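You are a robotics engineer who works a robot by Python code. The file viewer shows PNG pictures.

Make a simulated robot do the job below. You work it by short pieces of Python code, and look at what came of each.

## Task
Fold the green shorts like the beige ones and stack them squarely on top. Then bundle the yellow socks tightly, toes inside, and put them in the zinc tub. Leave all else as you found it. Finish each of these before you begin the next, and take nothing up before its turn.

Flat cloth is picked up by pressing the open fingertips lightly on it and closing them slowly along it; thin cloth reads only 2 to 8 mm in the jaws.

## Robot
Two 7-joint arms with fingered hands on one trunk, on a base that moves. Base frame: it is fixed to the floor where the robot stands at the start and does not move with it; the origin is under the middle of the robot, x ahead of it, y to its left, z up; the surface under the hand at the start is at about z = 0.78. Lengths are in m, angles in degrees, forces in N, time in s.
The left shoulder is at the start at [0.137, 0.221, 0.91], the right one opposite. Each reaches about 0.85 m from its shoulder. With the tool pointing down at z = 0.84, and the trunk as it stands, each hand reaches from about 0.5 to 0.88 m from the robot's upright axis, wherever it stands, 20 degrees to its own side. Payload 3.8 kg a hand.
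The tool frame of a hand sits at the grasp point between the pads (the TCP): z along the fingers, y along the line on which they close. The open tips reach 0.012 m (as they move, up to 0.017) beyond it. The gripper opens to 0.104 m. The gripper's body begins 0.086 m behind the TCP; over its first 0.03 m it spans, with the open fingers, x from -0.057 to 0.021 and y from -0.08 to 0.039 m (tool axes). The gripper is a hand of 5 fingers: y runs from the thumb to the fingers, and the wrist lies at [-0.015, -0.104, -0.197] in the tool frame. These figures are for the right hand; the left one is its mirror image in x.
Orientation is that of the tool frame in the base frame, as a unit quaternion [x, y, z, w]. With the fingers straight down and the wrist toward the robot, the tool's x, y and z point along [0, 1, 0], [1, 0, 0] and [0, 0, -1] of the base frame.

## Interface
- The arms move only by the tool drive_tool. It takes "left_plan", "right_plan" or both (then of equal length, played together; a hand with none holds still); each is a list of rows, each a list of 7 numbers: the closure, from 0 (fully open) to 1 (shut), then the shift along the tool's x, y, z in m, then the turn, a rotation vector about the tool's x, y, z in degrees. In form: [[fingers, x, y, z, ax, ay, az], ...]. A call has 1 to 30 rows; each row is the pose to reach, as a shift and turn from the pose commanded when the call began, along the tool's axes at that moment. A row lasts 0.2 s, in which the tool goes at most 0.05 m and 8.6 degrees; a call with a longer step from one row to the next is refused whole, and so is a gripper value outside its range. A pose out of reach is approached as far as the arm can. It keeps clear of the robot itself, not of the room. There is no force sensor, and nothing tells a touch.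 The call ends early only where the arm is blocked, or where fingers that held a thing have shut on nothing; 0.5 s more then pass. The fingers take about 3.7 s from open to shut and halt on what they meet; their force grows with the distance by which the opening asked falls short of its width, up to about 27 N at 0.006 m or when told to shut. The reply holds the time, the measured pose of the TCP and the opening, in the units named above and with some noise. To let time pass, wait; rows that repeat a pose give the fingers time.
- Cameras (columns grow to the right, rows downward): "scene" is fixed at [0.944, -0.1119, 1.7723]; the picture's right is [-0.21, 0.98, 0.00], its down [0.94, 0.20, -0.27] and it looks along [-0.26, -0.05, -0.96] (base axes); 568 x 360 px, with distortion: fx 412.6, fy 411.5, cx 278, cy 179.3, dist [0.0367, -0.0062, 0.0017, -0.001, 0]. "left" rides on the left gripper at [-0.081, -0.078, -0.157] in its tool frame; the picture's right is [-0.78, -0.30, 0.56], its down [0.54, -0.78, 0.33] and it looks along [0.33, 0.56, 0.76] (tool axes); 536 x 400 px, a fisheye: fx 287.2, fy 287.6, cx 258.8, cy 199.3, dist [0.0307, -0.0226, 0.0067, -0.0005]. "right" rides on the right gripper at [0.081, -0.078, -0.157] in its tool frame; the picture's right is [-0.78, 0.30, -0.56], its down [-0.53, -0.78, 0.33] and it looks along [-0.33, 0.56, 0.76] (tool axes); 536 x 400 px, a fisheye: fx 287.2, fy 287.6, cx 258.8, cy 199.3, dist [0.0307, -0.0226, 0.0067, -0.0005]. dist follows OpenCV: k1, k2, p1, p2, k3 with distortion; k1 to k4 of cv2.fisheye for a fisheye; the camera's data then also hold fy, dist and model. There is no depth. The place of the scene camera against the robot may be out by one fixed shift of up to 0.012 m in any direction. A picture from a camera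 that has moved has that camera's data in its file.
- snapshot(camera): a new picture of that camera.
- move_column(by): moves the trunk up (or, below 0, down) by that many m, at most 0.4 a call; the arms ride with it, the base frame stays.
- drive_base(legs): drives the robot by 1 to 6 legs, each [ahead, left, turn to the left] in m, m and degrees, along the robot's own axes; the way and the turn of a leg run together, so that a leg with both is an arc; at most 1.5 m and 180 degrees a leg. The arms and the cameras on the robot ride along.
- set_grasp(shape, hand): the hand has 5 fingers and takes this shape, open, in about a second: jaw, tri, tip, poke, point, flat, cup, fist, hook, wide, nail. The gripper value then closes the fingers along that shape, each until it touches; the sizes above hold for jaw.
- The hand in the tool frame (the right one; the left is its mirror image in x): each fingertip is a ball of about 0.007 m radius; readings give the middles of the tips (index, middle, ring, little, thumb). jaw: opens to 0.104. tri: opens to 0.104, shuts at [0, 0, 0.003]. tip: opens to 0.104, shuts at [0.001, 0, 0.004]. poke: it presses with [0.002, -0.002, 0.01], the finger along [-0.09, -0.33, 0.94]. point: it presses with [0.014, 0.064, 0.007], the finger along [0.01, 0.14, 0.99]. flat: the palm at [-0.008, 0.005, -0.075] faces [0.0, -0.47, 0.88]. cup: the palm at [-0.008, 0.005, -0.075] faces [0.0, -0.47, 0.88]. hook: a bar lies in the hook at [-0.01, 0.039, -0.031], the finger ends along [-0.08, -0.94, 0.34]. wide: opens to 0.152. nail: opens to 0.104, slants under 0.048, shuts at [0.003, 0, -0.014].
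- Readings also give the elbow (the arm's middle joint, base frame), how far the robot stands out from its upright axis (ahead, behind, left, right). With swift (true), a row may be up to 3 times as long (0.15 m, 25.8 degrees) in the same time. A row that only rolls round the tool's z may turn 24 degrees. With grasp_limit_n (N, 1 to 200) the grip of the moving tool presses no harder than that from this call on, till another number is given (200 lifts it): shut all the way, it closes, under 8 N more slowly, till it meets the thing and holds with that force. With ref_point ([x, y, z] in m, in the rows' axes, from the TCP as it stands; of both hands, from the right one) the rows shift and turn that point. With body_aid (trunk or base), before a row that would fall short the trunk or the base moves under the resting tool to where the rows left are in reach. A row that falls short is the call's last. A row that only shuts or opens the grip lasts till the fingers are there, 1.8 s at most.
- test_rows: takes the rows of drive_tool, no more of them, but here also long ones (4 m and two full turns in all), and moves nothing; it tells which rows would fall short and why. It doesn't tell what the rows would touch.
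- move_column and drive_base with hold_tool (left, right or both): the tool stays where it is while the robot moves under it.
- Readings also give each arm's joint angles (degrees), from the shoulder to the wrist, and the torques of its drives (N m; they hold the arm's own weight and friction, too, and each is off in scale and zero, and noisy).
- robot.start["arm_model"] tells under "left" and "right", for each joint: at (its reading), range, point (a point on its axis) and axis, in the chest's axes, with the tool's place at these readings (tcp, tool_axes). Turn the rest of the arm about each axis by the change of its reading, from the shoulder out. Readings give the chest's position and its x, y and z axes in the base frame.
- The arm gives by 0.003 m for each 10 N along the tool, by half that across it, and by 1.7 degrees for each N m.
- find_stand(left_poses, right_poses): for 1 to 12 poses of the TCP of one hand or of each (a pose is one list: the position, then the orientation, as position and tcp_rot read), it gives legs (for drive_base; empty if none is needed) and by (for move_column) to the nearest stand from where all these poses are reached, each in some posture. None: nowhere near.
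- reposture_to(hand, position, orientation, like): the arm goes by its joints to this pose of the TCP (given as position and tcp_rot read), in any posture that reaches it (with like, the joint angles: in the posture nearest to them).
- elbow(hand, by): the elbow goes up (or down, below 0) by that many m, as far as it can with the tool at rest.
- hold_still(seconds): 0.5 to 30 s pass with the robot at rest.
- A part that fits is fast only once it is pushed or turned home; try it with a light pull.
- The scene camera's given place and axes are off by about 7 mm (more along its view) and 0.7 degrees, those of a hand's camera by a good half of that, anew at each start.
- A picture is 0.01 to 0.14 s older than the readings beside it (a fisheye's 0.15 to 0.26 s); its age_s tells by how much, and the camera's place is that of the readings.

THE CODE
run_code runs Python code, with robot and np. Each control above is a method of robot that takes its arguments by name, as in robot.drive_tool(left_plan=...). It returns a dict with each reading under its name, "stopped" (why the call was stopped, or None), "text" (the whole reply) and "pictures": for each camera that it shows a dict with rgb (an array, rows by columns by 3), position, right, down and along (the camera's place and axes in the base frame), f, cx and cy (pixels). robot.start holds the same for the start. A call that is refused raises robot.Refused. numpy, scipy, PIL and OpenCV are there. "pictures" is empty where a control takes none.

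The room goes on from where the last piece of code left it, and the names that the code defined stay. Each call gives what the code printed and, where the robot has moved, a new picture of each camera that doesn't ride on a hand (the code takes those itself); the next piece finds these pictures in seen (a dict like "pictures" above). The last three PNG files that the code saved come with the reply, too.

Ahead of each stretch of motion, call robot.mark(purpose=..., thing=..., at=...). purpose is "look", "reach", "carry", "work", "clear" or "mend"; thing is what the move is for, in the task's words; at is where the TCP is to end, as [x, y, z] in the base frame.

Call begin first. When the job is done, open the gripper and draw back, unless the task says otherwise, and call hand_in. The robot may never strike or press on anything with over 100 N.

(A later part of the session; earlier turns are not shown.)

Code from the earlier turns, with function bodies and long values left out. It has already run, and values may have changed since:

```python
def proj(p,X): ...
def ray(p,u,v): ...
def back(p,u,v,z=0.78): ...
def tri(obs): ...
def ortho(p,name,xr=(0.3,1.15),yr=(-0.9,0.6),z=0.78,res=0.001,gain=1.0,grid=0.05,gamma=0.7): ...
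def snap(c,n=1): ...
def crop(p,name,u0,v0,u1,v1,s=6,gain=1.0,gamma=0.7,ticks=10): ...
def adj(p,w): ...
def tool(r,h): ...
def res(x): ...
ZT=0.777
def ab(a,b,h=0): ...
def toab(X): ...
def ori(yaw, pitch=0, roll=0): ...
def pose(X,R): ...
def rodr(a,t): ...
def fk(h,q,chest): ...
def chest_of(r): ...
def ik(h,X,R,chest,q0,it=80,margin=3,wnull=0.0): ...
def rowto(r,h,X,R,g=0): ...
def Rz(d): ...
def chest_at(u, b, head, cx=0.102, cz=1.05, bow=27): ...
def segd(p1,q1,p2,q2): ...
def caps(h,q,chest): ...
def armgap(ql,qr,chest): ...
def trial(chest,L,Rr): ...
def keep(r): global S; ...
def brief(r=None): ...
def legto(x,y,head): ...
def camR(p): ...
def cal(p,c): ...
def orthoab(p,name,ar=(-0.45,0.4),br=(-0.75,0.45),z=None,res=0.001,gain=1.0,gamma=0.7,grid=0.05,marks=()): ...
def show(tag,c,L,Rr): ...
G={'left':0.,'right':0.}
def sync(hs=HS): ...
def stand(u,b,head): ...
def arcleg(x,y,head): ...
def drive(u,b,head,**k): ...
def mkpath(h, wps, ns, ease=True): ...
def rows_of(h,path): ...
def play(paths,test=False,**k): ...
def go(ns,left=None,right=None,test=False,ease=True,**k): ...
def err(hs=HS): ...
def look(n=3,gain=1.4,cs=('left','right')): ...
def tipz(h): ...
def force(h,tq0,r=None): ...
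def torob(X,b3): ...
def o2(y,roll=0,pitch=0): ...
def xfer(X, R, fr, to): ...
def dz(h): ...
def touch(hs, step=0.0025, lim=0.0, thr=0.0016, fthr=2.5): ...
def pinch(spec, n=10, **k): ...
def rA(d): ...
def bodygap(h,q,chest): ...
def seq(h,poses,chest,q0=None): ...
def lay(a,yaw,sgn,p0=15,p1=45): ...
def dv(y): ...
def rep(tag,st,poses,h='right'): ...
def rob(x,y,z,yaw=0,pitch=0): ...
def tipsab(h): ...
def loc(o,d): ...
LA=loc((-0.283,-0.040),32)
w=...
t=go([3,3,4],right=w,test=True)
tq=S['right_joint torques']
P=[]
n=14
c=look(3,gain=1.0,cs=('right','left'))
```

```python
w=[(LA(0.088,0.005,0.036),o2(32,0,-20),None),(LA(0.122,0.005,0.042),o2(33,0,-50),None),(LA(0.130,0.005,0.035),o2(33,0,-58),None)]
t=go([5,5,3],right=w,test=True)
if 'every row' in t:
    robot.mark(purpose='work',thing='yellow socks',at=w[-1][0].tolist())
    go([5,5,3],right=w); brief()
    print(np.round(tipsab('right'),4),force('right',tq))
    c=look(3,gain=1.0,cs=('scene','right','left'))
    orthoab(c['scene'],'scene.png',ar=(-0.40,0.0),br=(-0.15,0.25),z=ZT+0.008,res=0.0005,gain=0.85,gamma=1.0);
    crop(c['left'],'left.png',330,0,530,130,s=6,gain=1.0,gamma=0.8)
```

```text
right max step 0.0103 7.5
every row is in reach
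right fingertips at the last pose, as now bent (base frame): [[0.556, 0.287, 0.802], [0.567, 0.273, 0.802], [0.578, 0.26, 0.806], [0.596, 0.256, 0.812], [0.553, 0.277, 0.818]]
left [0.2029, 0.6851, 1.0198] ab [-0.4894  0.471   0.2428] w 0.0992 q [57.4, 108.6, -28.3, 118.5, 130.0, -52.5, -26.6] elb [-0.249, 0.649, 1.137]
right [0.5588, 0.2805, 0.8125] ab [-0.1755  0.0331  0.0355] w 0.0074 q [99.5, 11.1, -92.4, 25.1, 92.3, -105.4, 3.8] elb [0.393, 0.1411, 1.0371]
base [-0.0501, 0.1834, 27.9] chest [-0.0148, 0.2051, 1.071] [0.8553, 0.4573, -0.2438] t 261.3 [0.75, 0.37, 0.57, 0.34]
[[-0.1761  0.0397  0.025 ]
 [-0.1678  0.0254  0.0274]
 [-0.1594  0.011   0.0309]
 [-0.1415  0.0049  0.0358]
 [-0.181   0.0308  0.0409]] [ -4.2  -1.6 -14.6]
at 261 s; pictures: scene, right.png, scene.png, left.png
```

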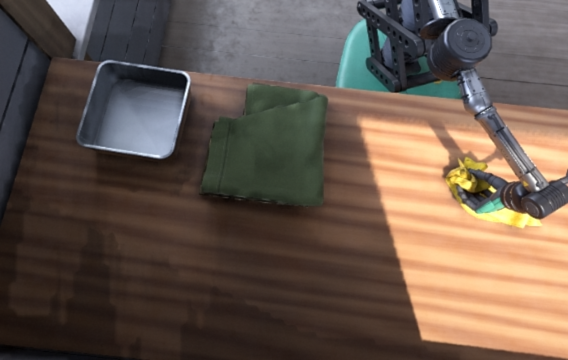

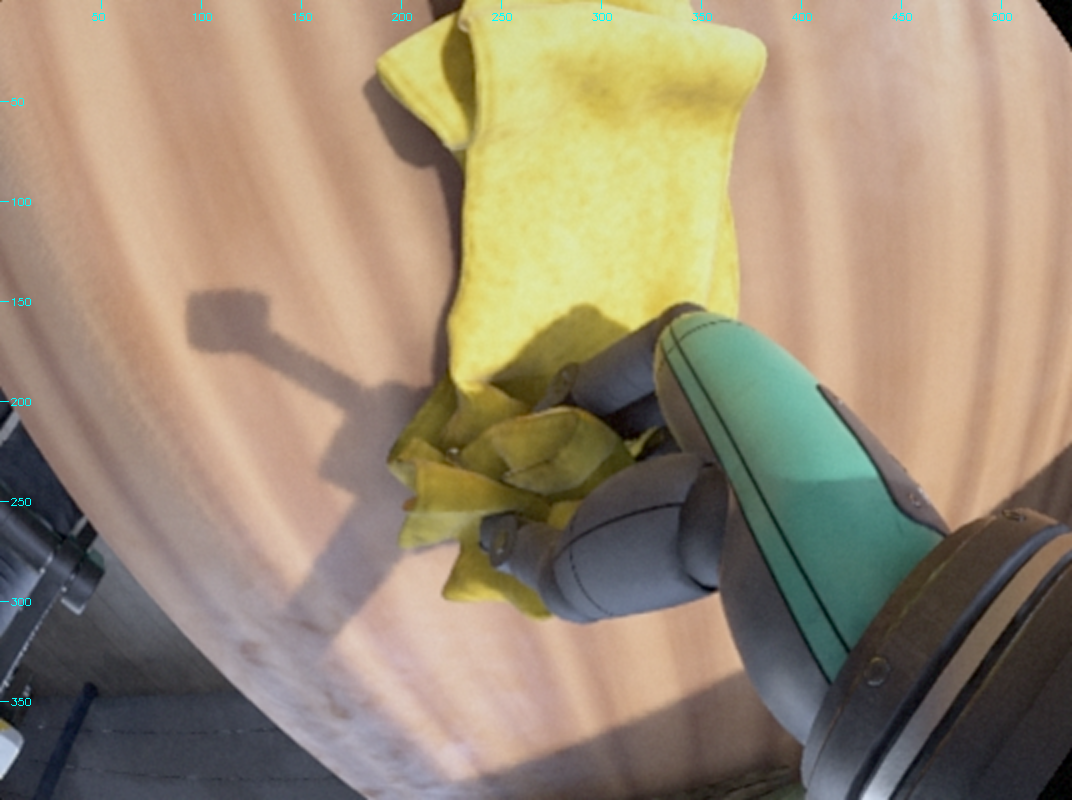

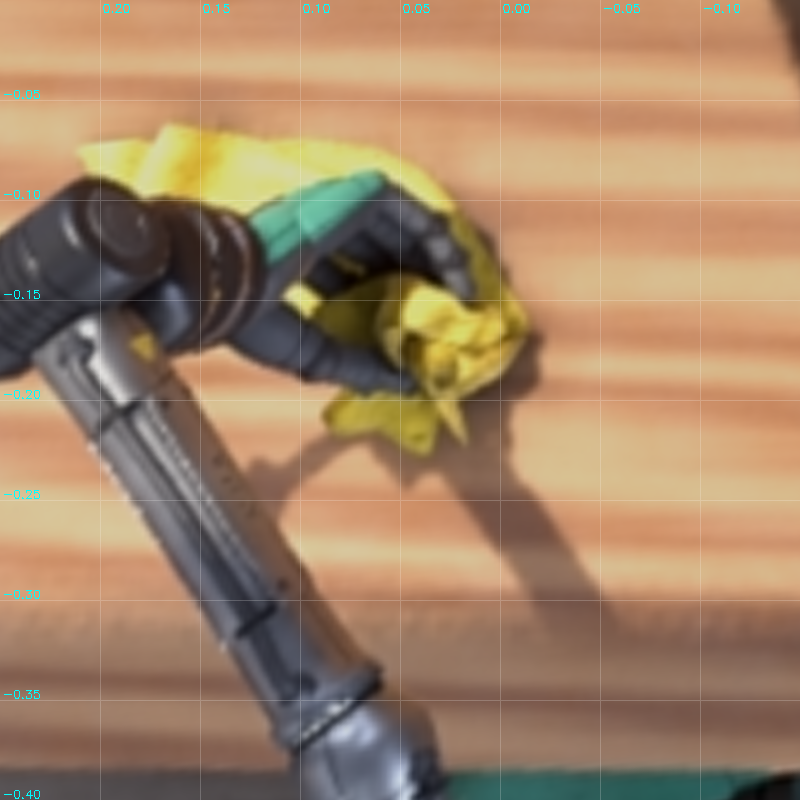

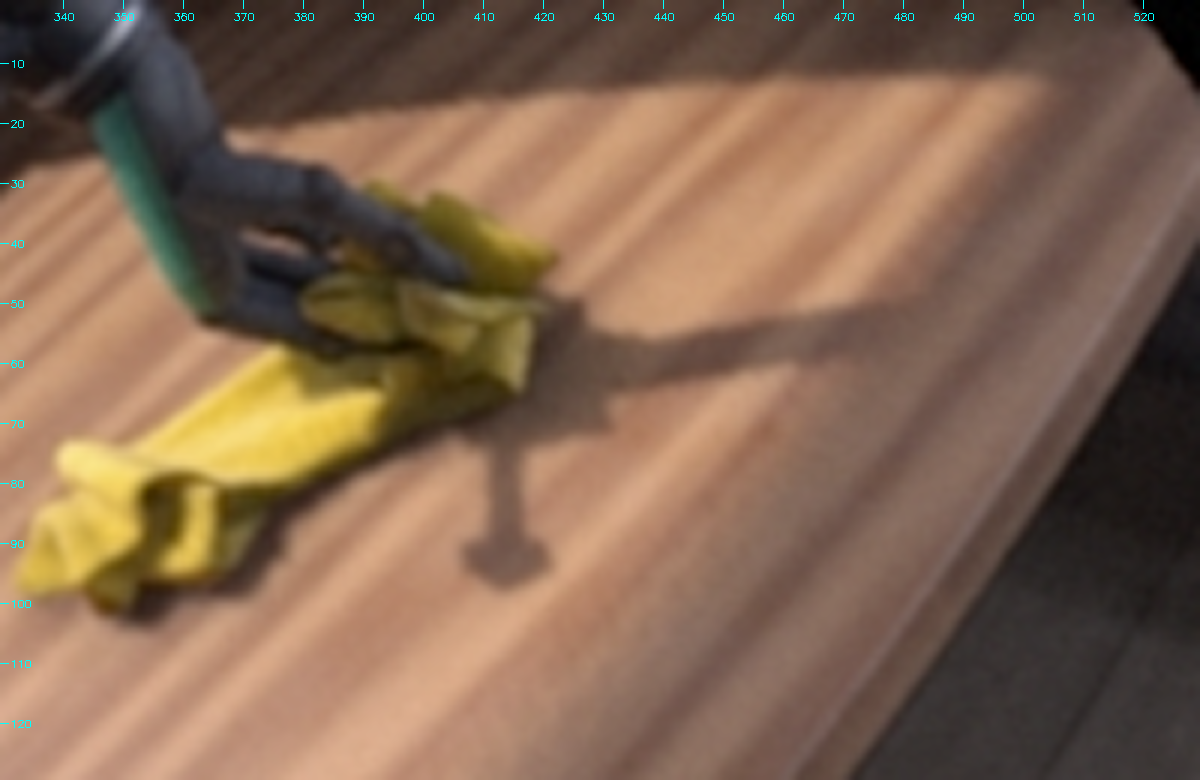

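```python
w=[(LA(0.126,0.005,0.046),o2(33,0,-56),0.64),(LA(0.165,0.005,0.055),o2(33,0,-45),0.55),(LA(0.19,0.005,0.095),o2(35,0,-30),0.4),(ab(-0.175,0.04,0.115),o2(48,0,8),0.2)]
t=go([7,4,4,7],right=w,test=True)
if 'every row' in t:
    robot.mark(purpose='clear',thing='yellow socks',at=w[-1][0].tolist())
    go([7,4,4,7],right=w); brief()
    c=look(3,gain=1.0,cs=('scene','right','left'))
    orthoab(c['scene'],'scene.png',ar=(-0.30,0.0),br=(-0.05,0.25),z=ZT+0.015,res=0.0004,gain=0.85,gamma=1.3);
    crop(c['left'],'left.png',320,10,470,120,s=7,gain=1.0,gamma=1.0)
    crop(c['right'],'right.png',80,80,340,380,s=4,gain=1.0,gamma=1.0)
```

```text
right max step 0.0181 6.4
every row is in reach
right fingertips at the last pose, as now bent (base frame): [[0.559, 0.299, 0.891], [0.572, 0.287, 0.891], [0.583, 0.275, 0.892], [0.595, 0.266, 0.905], [0.552, 0.282, 0.889]]
left [0.203, 0.685, 1.0198] ab [-0.4893  0.4709  0.2428] w 0.0992 q [57.5, 108.5, -28.3, 118.5, 130.0, -52.5, -26.6] elb [-0.249, 0.649, 1.137]
right [0.5579, 0.2874, 0.8929] ab [-0.1757  0.04    0.1159] w 0.0828 q [101.3, 67.0, -84.7, 112.1, 72.3, -51.0, 25.4] elb [0.3699, -0.132, 1.057]
base [-0.0501, 0.1834, 27.9] chest [-0.0147, 0.2049, 1.071] [0.8552, 0.4574, -0.2438] t 266.1 [0.66, 0.37, 0.57, 0.55]
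at 266 s; pictures: scene, scene.png, left.png, right.png
```

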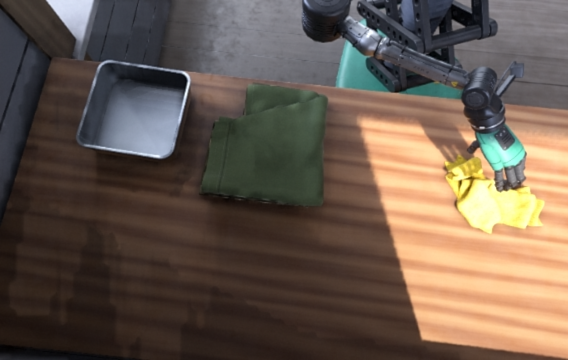

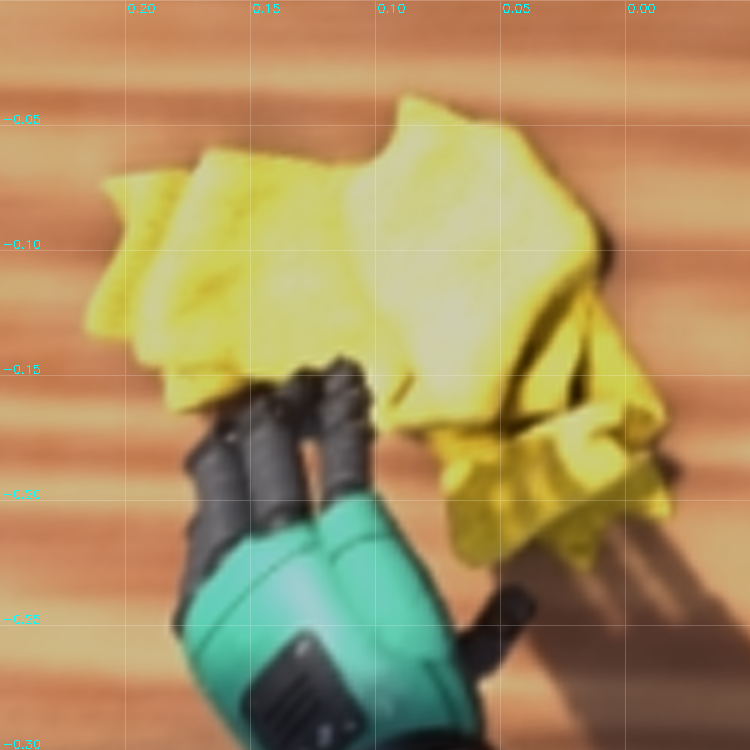

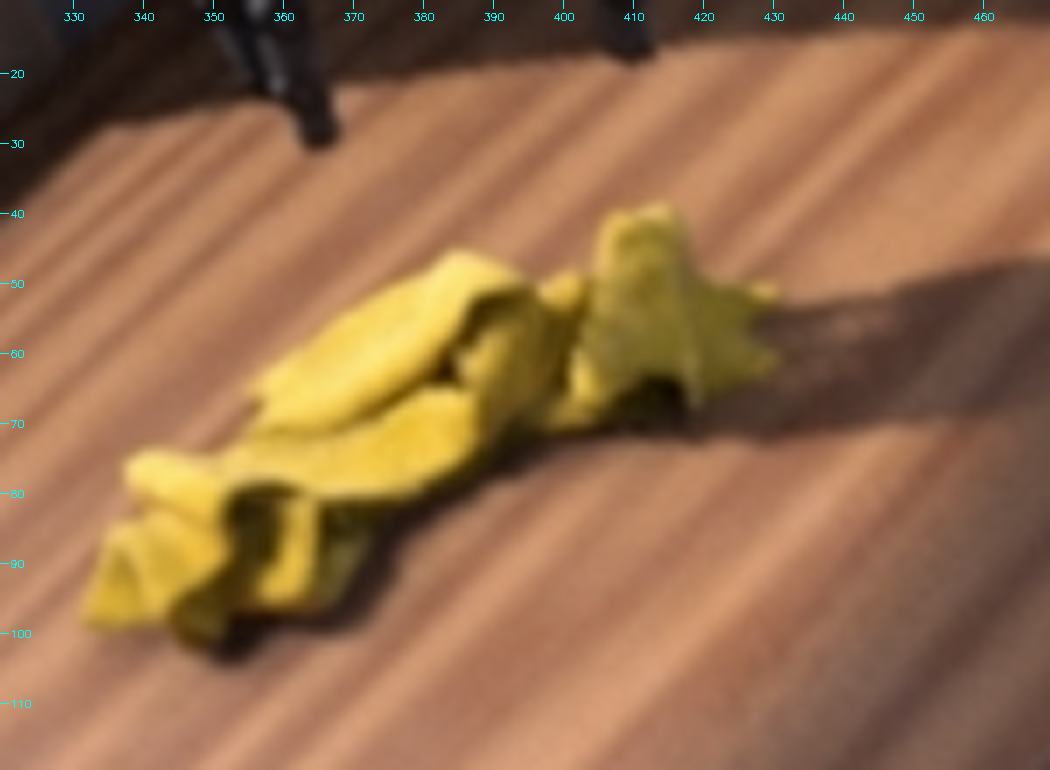

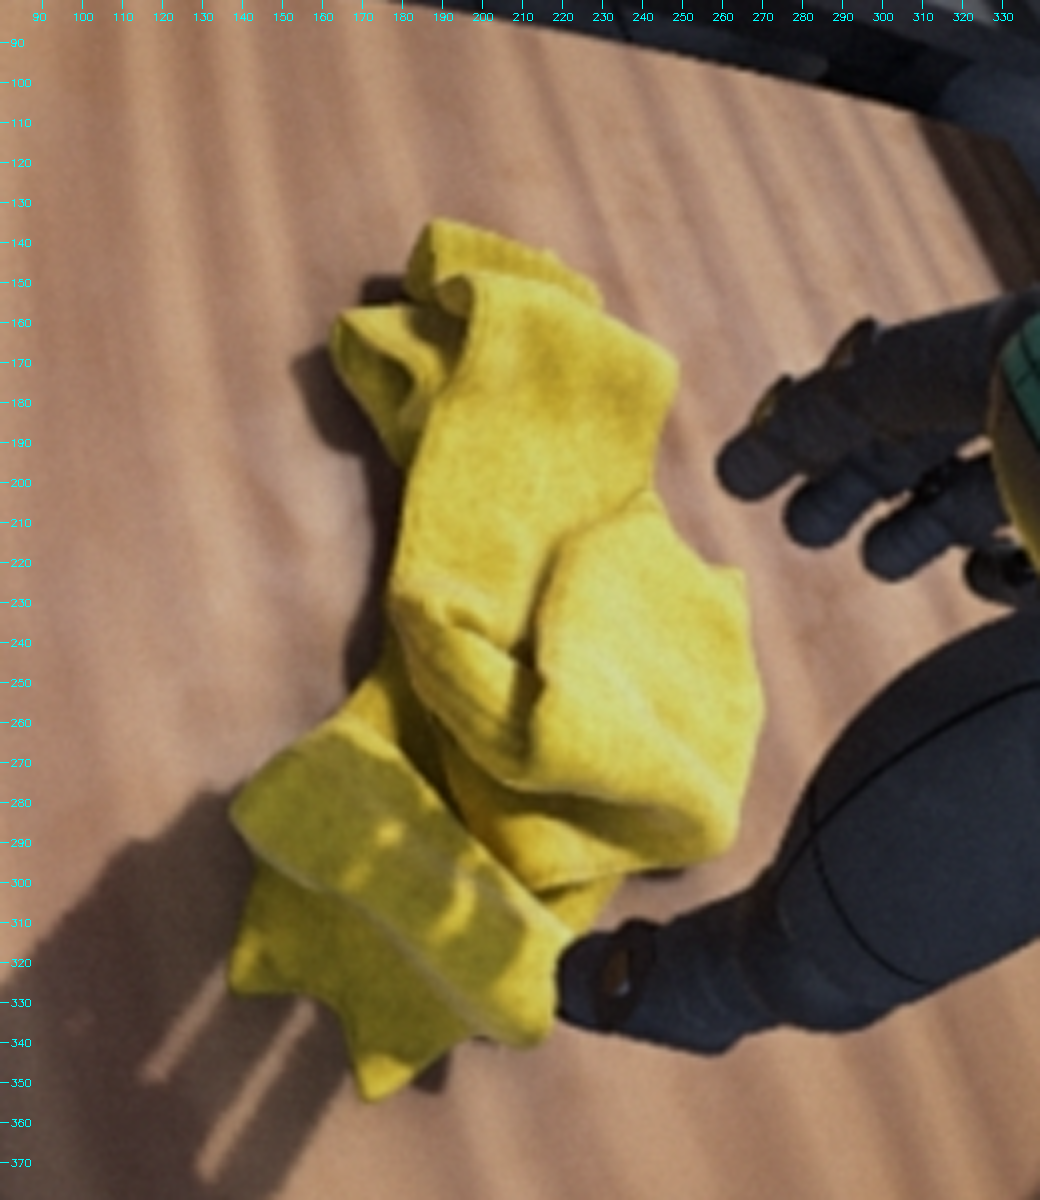

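```python
c=look(6,gain=1.0,cs=('scene','right','left'))
crop(c['scene'],'scene.png',435,140,555,245,s=9,gain=0.9,gamma=1.6)
crop(c['left'],'left.png',325,25,440,110,s=10,gain=1.0,gamma=1.2)
crop(c['right'],'right.png',120,120,290,370,s=5,gain=1.0,gamma=1.2)
for nm,l_,r_ in [('A horn in',(430,61),(137,327)),('A horn out',(430,51),(172,354)),('A ridge in',(403,60),(165,258)),('A ridge out',(412,40),(214,338)),('B loop out',(385,46),(262,290)),('B loop in',(384,60),(212,274)),('B tip in',(358,70),(242,203)),('B tip out',(355,65),(265,222)),('B cuff',(332,99),(188,135))]:
    X,e=tri([(c['left'],*l_),(c['right'],*r_)]); print(nm,toab(X),np.round(e,4),proj(c['scene'],X).round())
```

```text
A horn in [-0.2372  0.0168  0.0011] [0.0008 0.0008] [456. 153.]
A horn out [-0.2152 -0.0168  0.0006] [0.0017 0.0017] [443. 160.]
A ridge in [-0.2051  0.0654  0.032 ] [0.0025 0.0025] [482. 163.]
A ridge out [-0.1798 -0.0122  0.0278] [0.0012 0.0012] [449. 170.]
B loop out [-0.1014  0.0109  0.0151] [0.0019 0.0019] [457. 204.]
B loop in [-0.1364  0.0496  0.0034] [0.0082 0.0082] [471. 192.]
B tip in [-0.09    0.1113  0.017 ] [0.0055 0.0055] [500. 213.]
B tip out [-0.0518  0.0876  0.0053] [0.0036 0.0036] [488. 228.]
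B cuff [-0.1195  0.2155  0.0176] [0.0071 0.0071] [545. 206.]
at 266 s; pictures: scene.png, left.png, right.png
```

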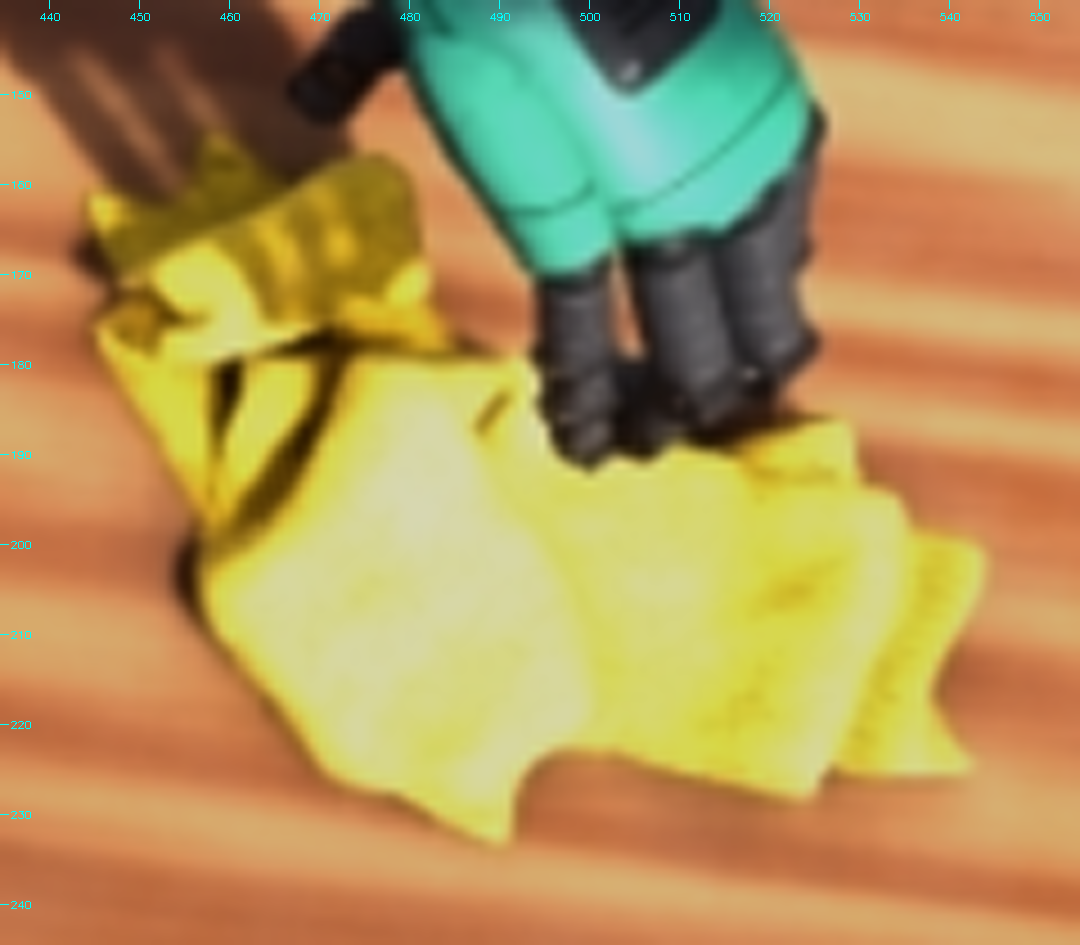

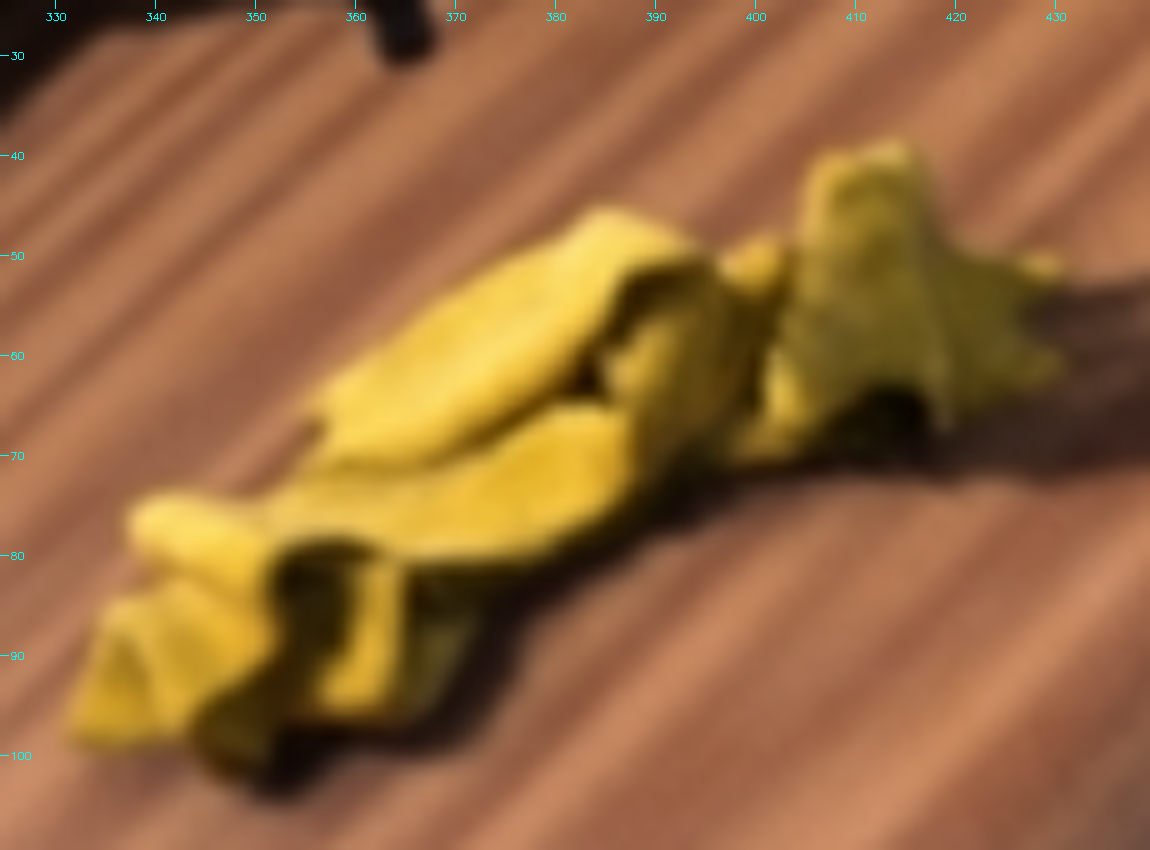

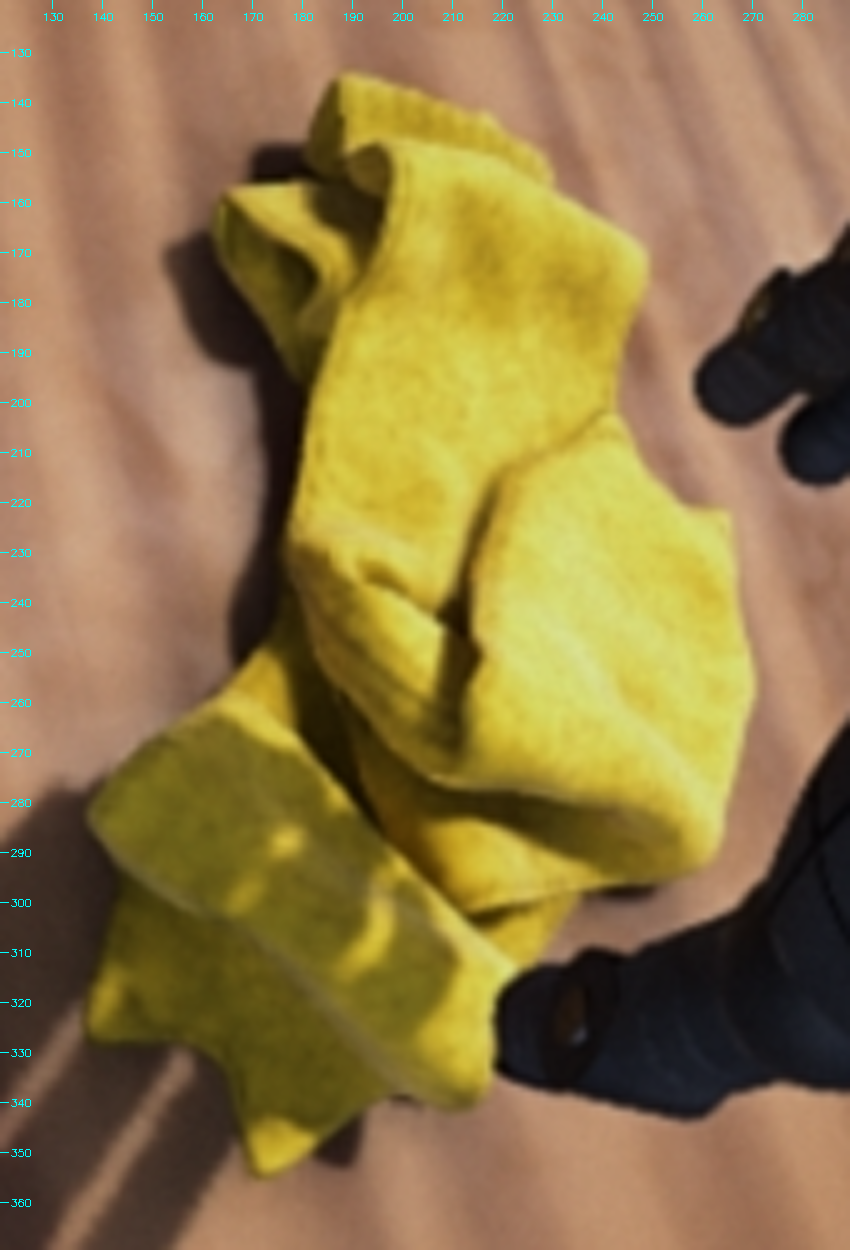

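```python
print(S['right_fingertips'],G, toab(S['right_position']))
FM=np.array(S['right_fingertips'][1])
def byF(F,R,off=None): return np.asarray(F)-R.apply(FM if off is None else off)
R1=o2(46,0,-26)
w=[(byF(ab(-0.062,0.097,0.05),R1),R1,None),(byF(ab(-0.066,0.094,0.0165),R1),R1,None),(byF(ab(-0.088,0.073,0.019),R1),R1,None),(byF(ab(-0.122,0.048,0.027),o2(42,0,-28)),o2(42,0,-28),None)]
t=go([7,3,3,4],right=w,test=True)
if 'every row' in t:
    robot.mark(purpose='mend',thing='yellow socks',at=w[-1][0].tolist())
    go([7,3,3,4],right=w); brief(); print(np.round(tipsab('right'),4))
    c=look(3,gain=1.0,cs=('scene','right','left'))
    crop(c['scene'],'scene.png',425,130,565,245,s=7,gain=0.9,gamma=1.6)
    crop(c['left'],'left.png',320,5,450,110,s=8,gain=1.0,gamma=1.0)
```

```text
[[0.0068, 0.0492, 0.0047], [-0.0112, 0.0482, 0.004], [-0.0281, 0.049, -0.0007], [-0.0427, 0.0479, -0.0134], [-0.0001, -0.0488, 0.0029]] {'left': 0.0, 'right': 0.2} [-0.1757  0.04    0.1159]
right max step 0.0178 5.9
every row is in reach
right fingertips at the last pose, as now bent (base frame): [[0.597, 0.312, 0.804], [0.609, 0.3, 0.805], [0.624, 0.291, 0.808], [0.638, 0.286, 0.82], [0.544, 0.245, 0.851]]
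left [0.203, 0.6849, 1.0198] ab [-0.4894  0.4708  0.2428] w 0.0992 q [57.4, 108.5, -28.4, 118.5, 129.9, -52.4, -26.6] elb [-0.2488, 0.6491, 1.138]
right [0.5747, 0.2784, 0.8306] ab [-0.1599  0.0294  0.0536] w 0.0831 q [103.6, 41.9, -90.7, 77.5, 87.4, -80.2, 16.3] elb [0.414, -0.0129, 1.06]
base [-0.0501, 0.1834, 27.9] chest [-0.0148, 0.2048, 1.0717] [0.8554, 0.4575, -0.243] t 270.0 [0.68, 0.37, 0.57, 0.46]
[[-0.1337  0.0621  0.0265]
 [-0.1221  0.0483  0.0275]
 [-0.1086  0.0377  0.0313]
 [-0.0952  0.0301  0.043 ]
 [-0.1929 -0.0004  0.0738]]
at 270 s; pictures: scene, right.png, scene.png, left.png
```

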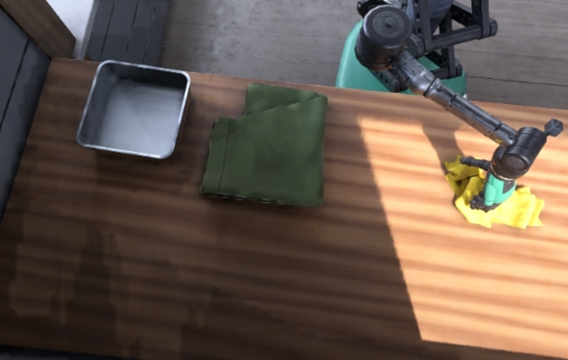

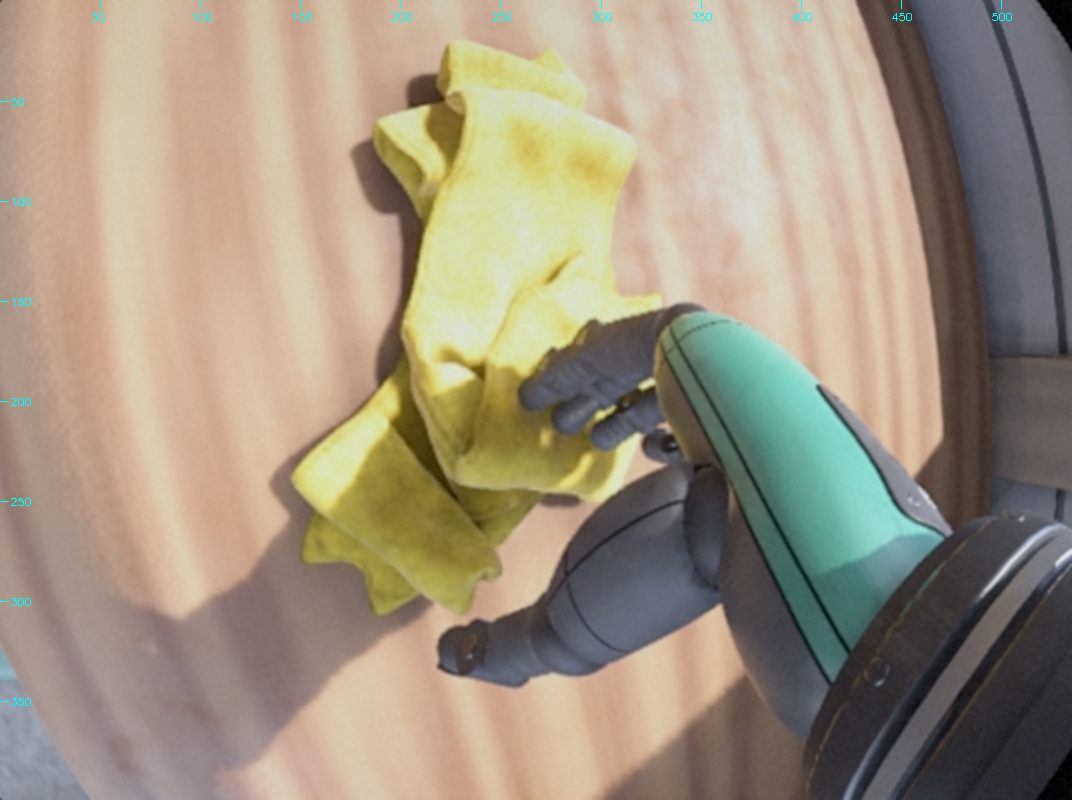

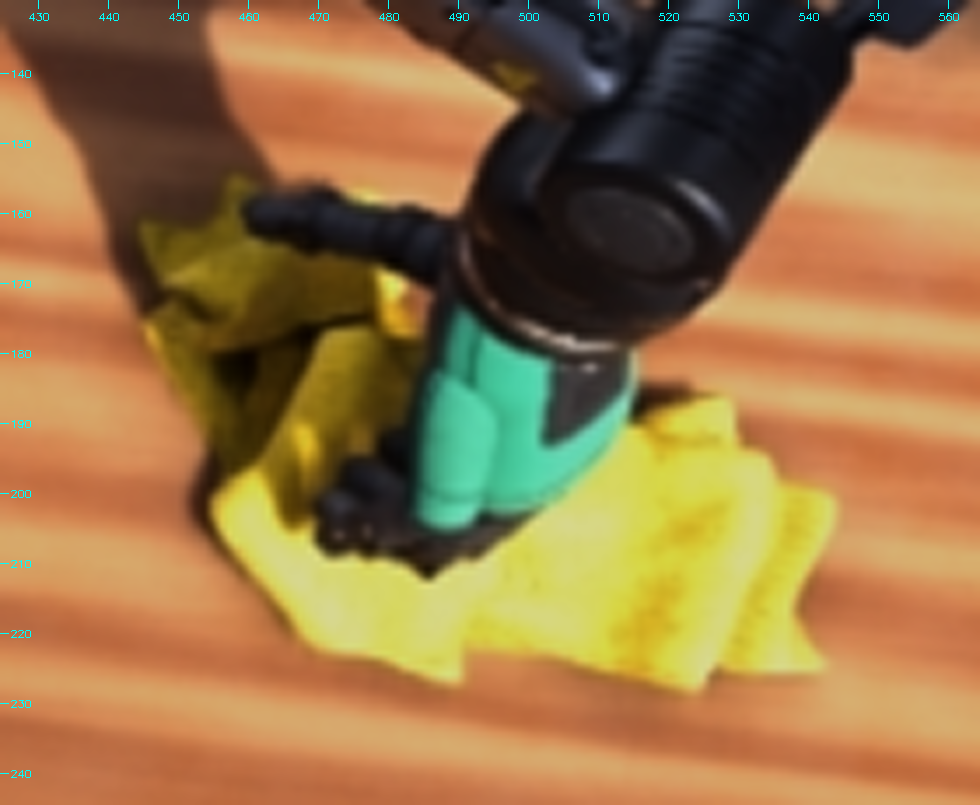

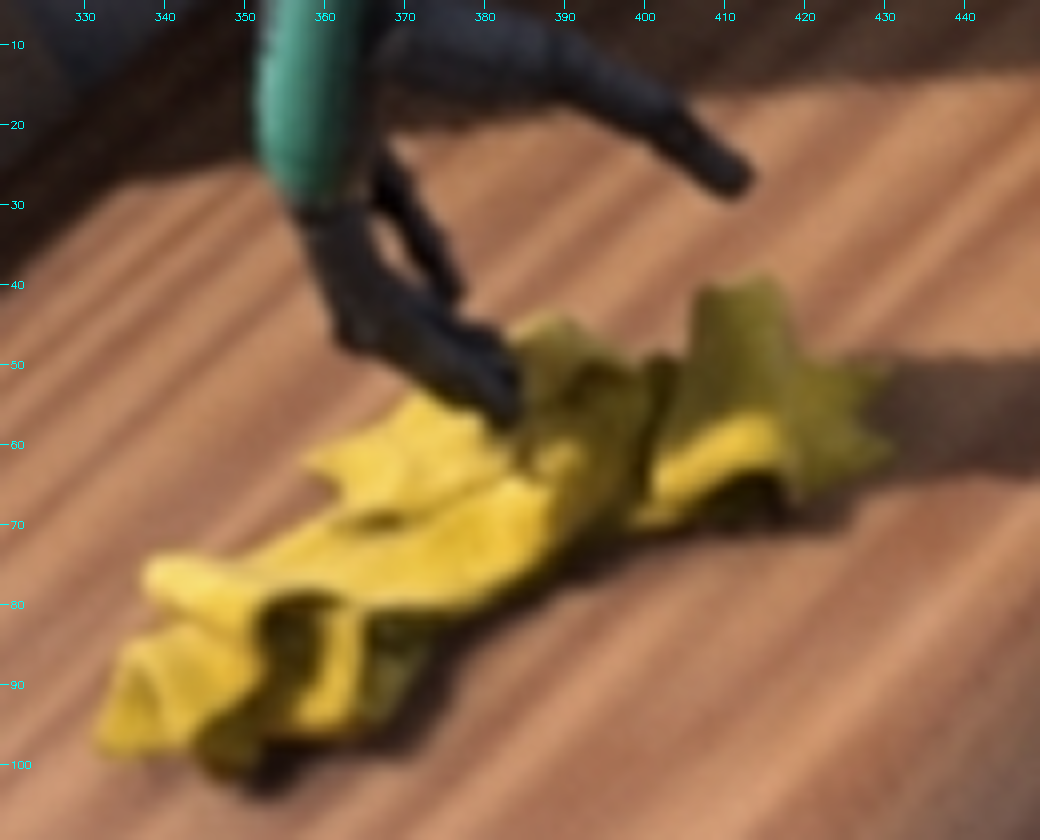

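```python
R1=o2(46,0,-3)
w=[(ab(-0.128,0.034,0.042),o2(46,0,-6),0.56),(ab(-0.128,0.034,0.0235),R1,0.58)]
t=go([7,3],right=w,test=True)
if 'every row' in t:
    robot.mark(purpose='mend',thing='yellow socks',at=w[-1][0].tolist())
    go([7,3],right=w); print(toab(S['right_position']),S['right_grip_width']); print(np.round(tipsab('right'),4))
    c=look(3,gain=1.0,cs=('right','left'))
    crop(c['left'],'left.png',320,5,450,110,s=8,gain=1.0,gamma=1.0)
    crop(c['right'],'right.png',110,60,380,380,s=3,gain=1.0,gamma=1.0)
```

```text
right max step 0.0068 4.0
every row is in reach
right fingertips at the last pose, as now bent (base frame): [[0.631, 0.328, 0.794], [0.643, 0.316, 0.794], [0.657, 0.307, 0.798], [0.668, 0.298, 0.812], [0.575, 0.247, 0.8]]
[-0.1289  0.0342  0.0244] 0.044
[[-0.113   0.0595  0.0183]
 [-0.1     0.0462  0.0184]
 [-0.0891  0.0369  0.0227]
 [-0.0752  0.0271  0.0352]
 [-0.1501  0.0129  0.0231]]
at 272 s; pictures: scene, left.png, right.png
```

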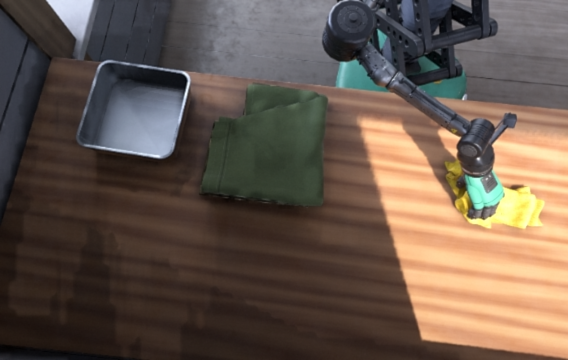

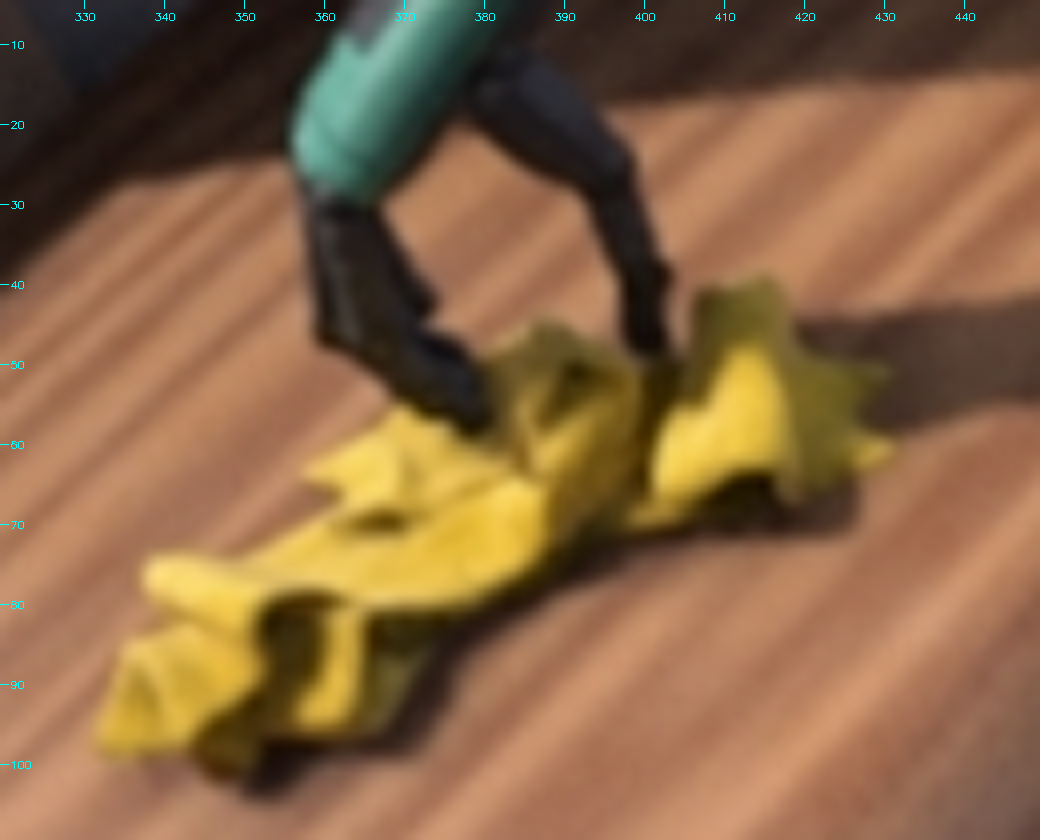

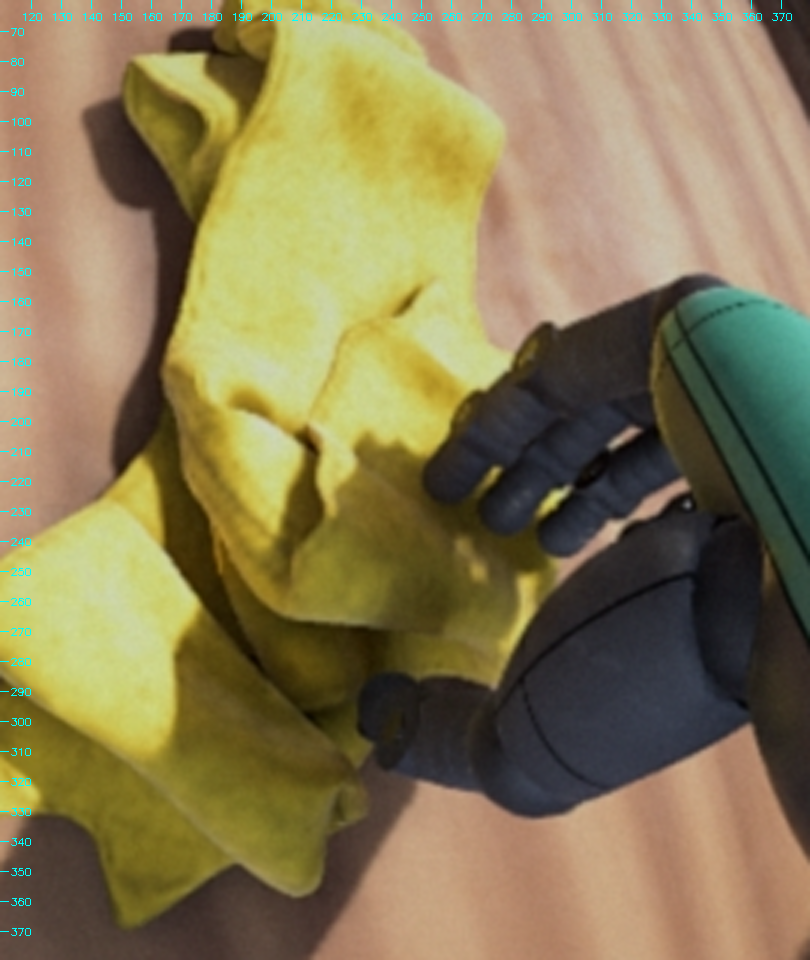

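```python
P=[]
n=9
for i in range(n+2):
    k=min(1,(i+1)/7); g=min(1,0.58+0.42*(i+1)/n)
    P.append((ab(-0.128+0.0105*k,0.034+0.011*k,0.0225-0.0005*k),o2(46,0,-3+4*min(1,(i+1)/3)),g))
play({'right':P},grasp_limit_n=10)
print(toab(S['right_position']),S['right_grip_width'])
if S['right_grip_width']>0.003:
    go(5,right=(ab(-0.15,0.024,0.052),o2(40,0,2),None))
    print(toab(S['right_position']),S['right_grip_width'])
c=look(3,gain=1.0,cs=('scene','right','left'))
crop(c['scene'],'scene.png',425,130,565,245,s=7,gain=0.9,gamma=1.6)
crop(c['left'],'left.png',320,5,450,110,s=8,gain=1.0,gamma=1.0)
crop(c['right'],'right.png',110,60,380,380,s=3,gain=1.0,gamma=1.0)
```

```text
[-0.1177  0.0455  0.0228] 0.0109
[-0.1499  0.0237  0.0523] 0.0047
at 277 s; pictures: scene, scene.png, left.png, right.png
```

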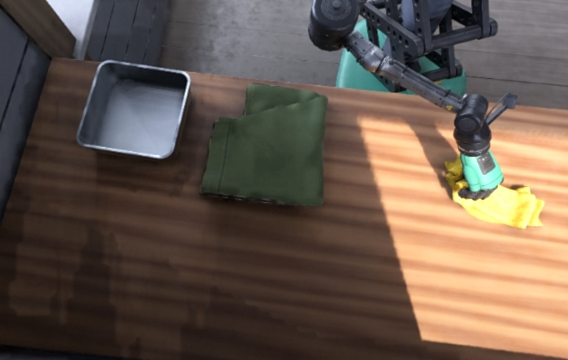

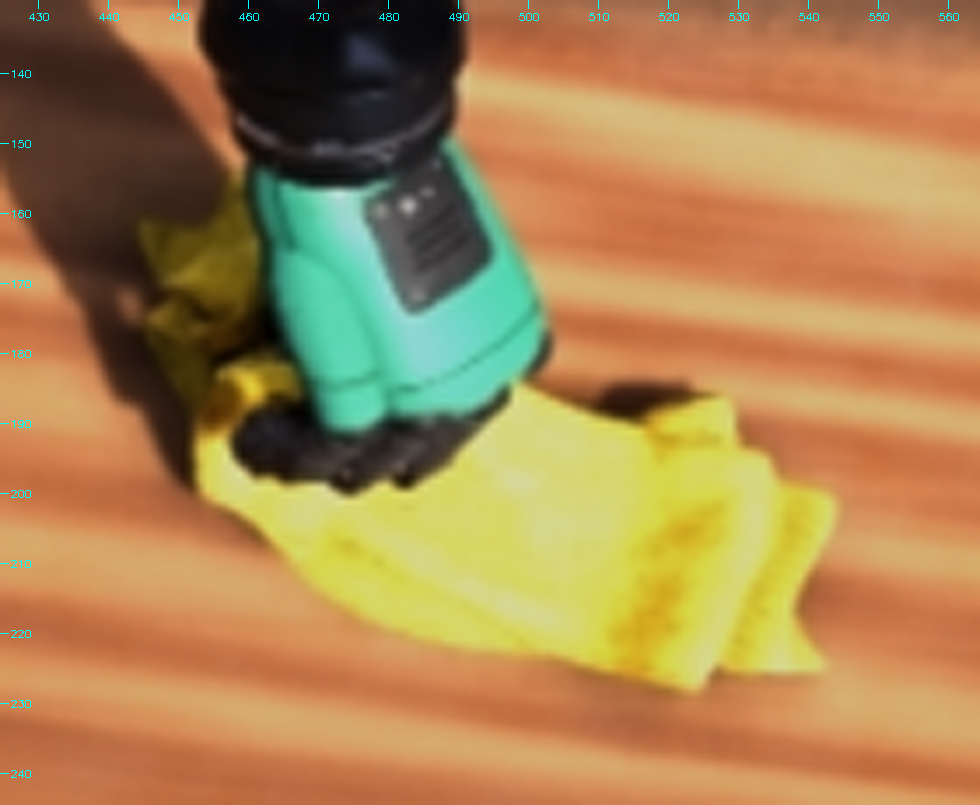

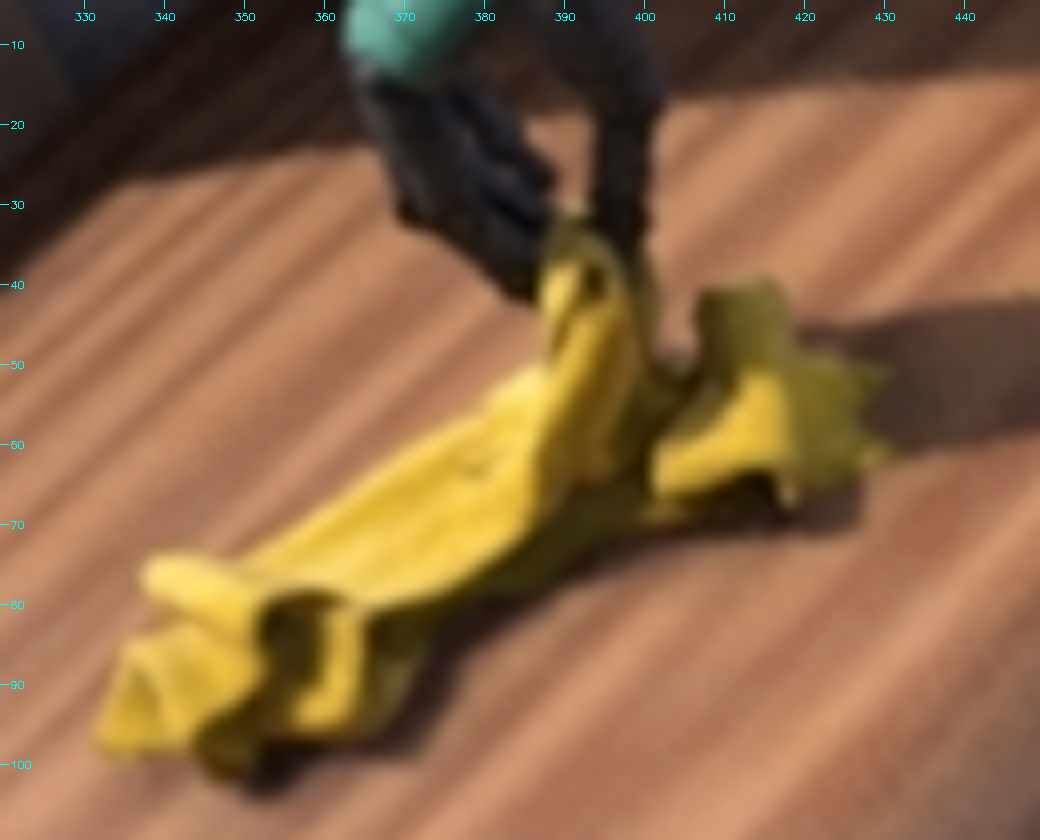

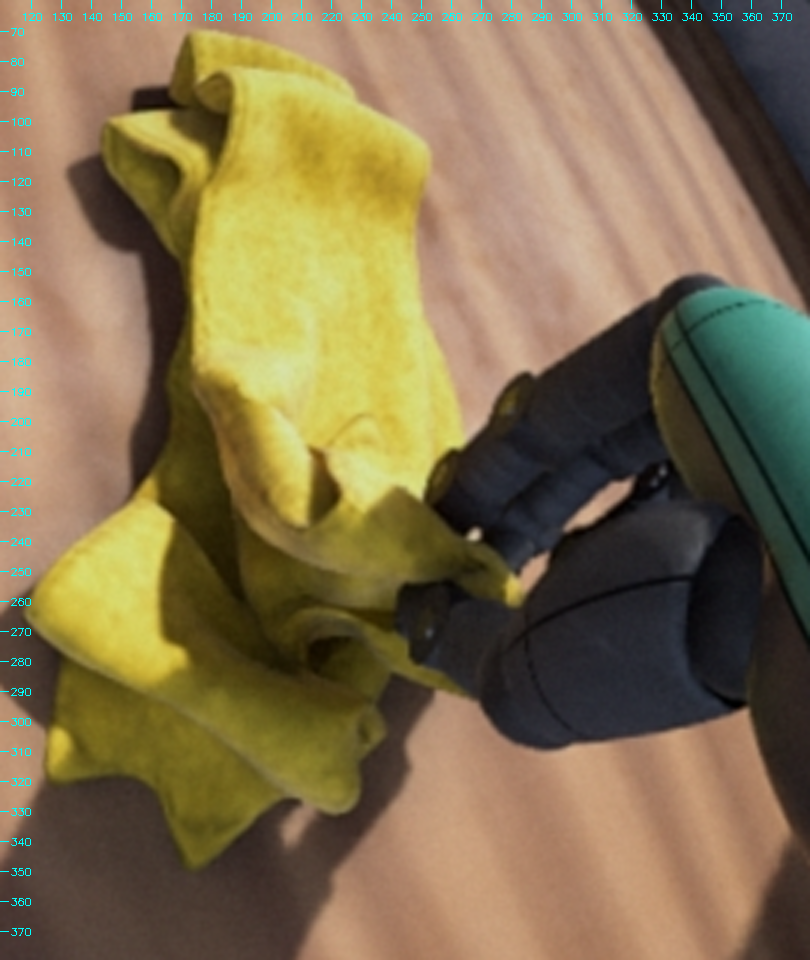

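```python
w=[(LA(0.108,-0.008,0.052),o2(36,0,3),None),(LA(0.098,-0.005,0.034),o2(34,0,5),None)]
go([4,3],right=w)
print(toab(S['right_position']),S['right_grip_width'])
c=look(3,gain=1.0,cs=('scene','right','left'))
crop(c['scene'],'scene.png',425,130,565,245,s=7,gain=0.9,gamma=1.6)
crop(c['left'],'left.png',320,5,450,110,s=8,gain=1.0,gamma=1.0)
crop(c['right'],'right.png',110,40,380,380,s=3,gain=1.0,gamma=1.0)
```

```text
[-0.1985  0.0079  0.0351] 0.0043
at 279 s; pictures: scene, scene.png, left.png, right.png
```

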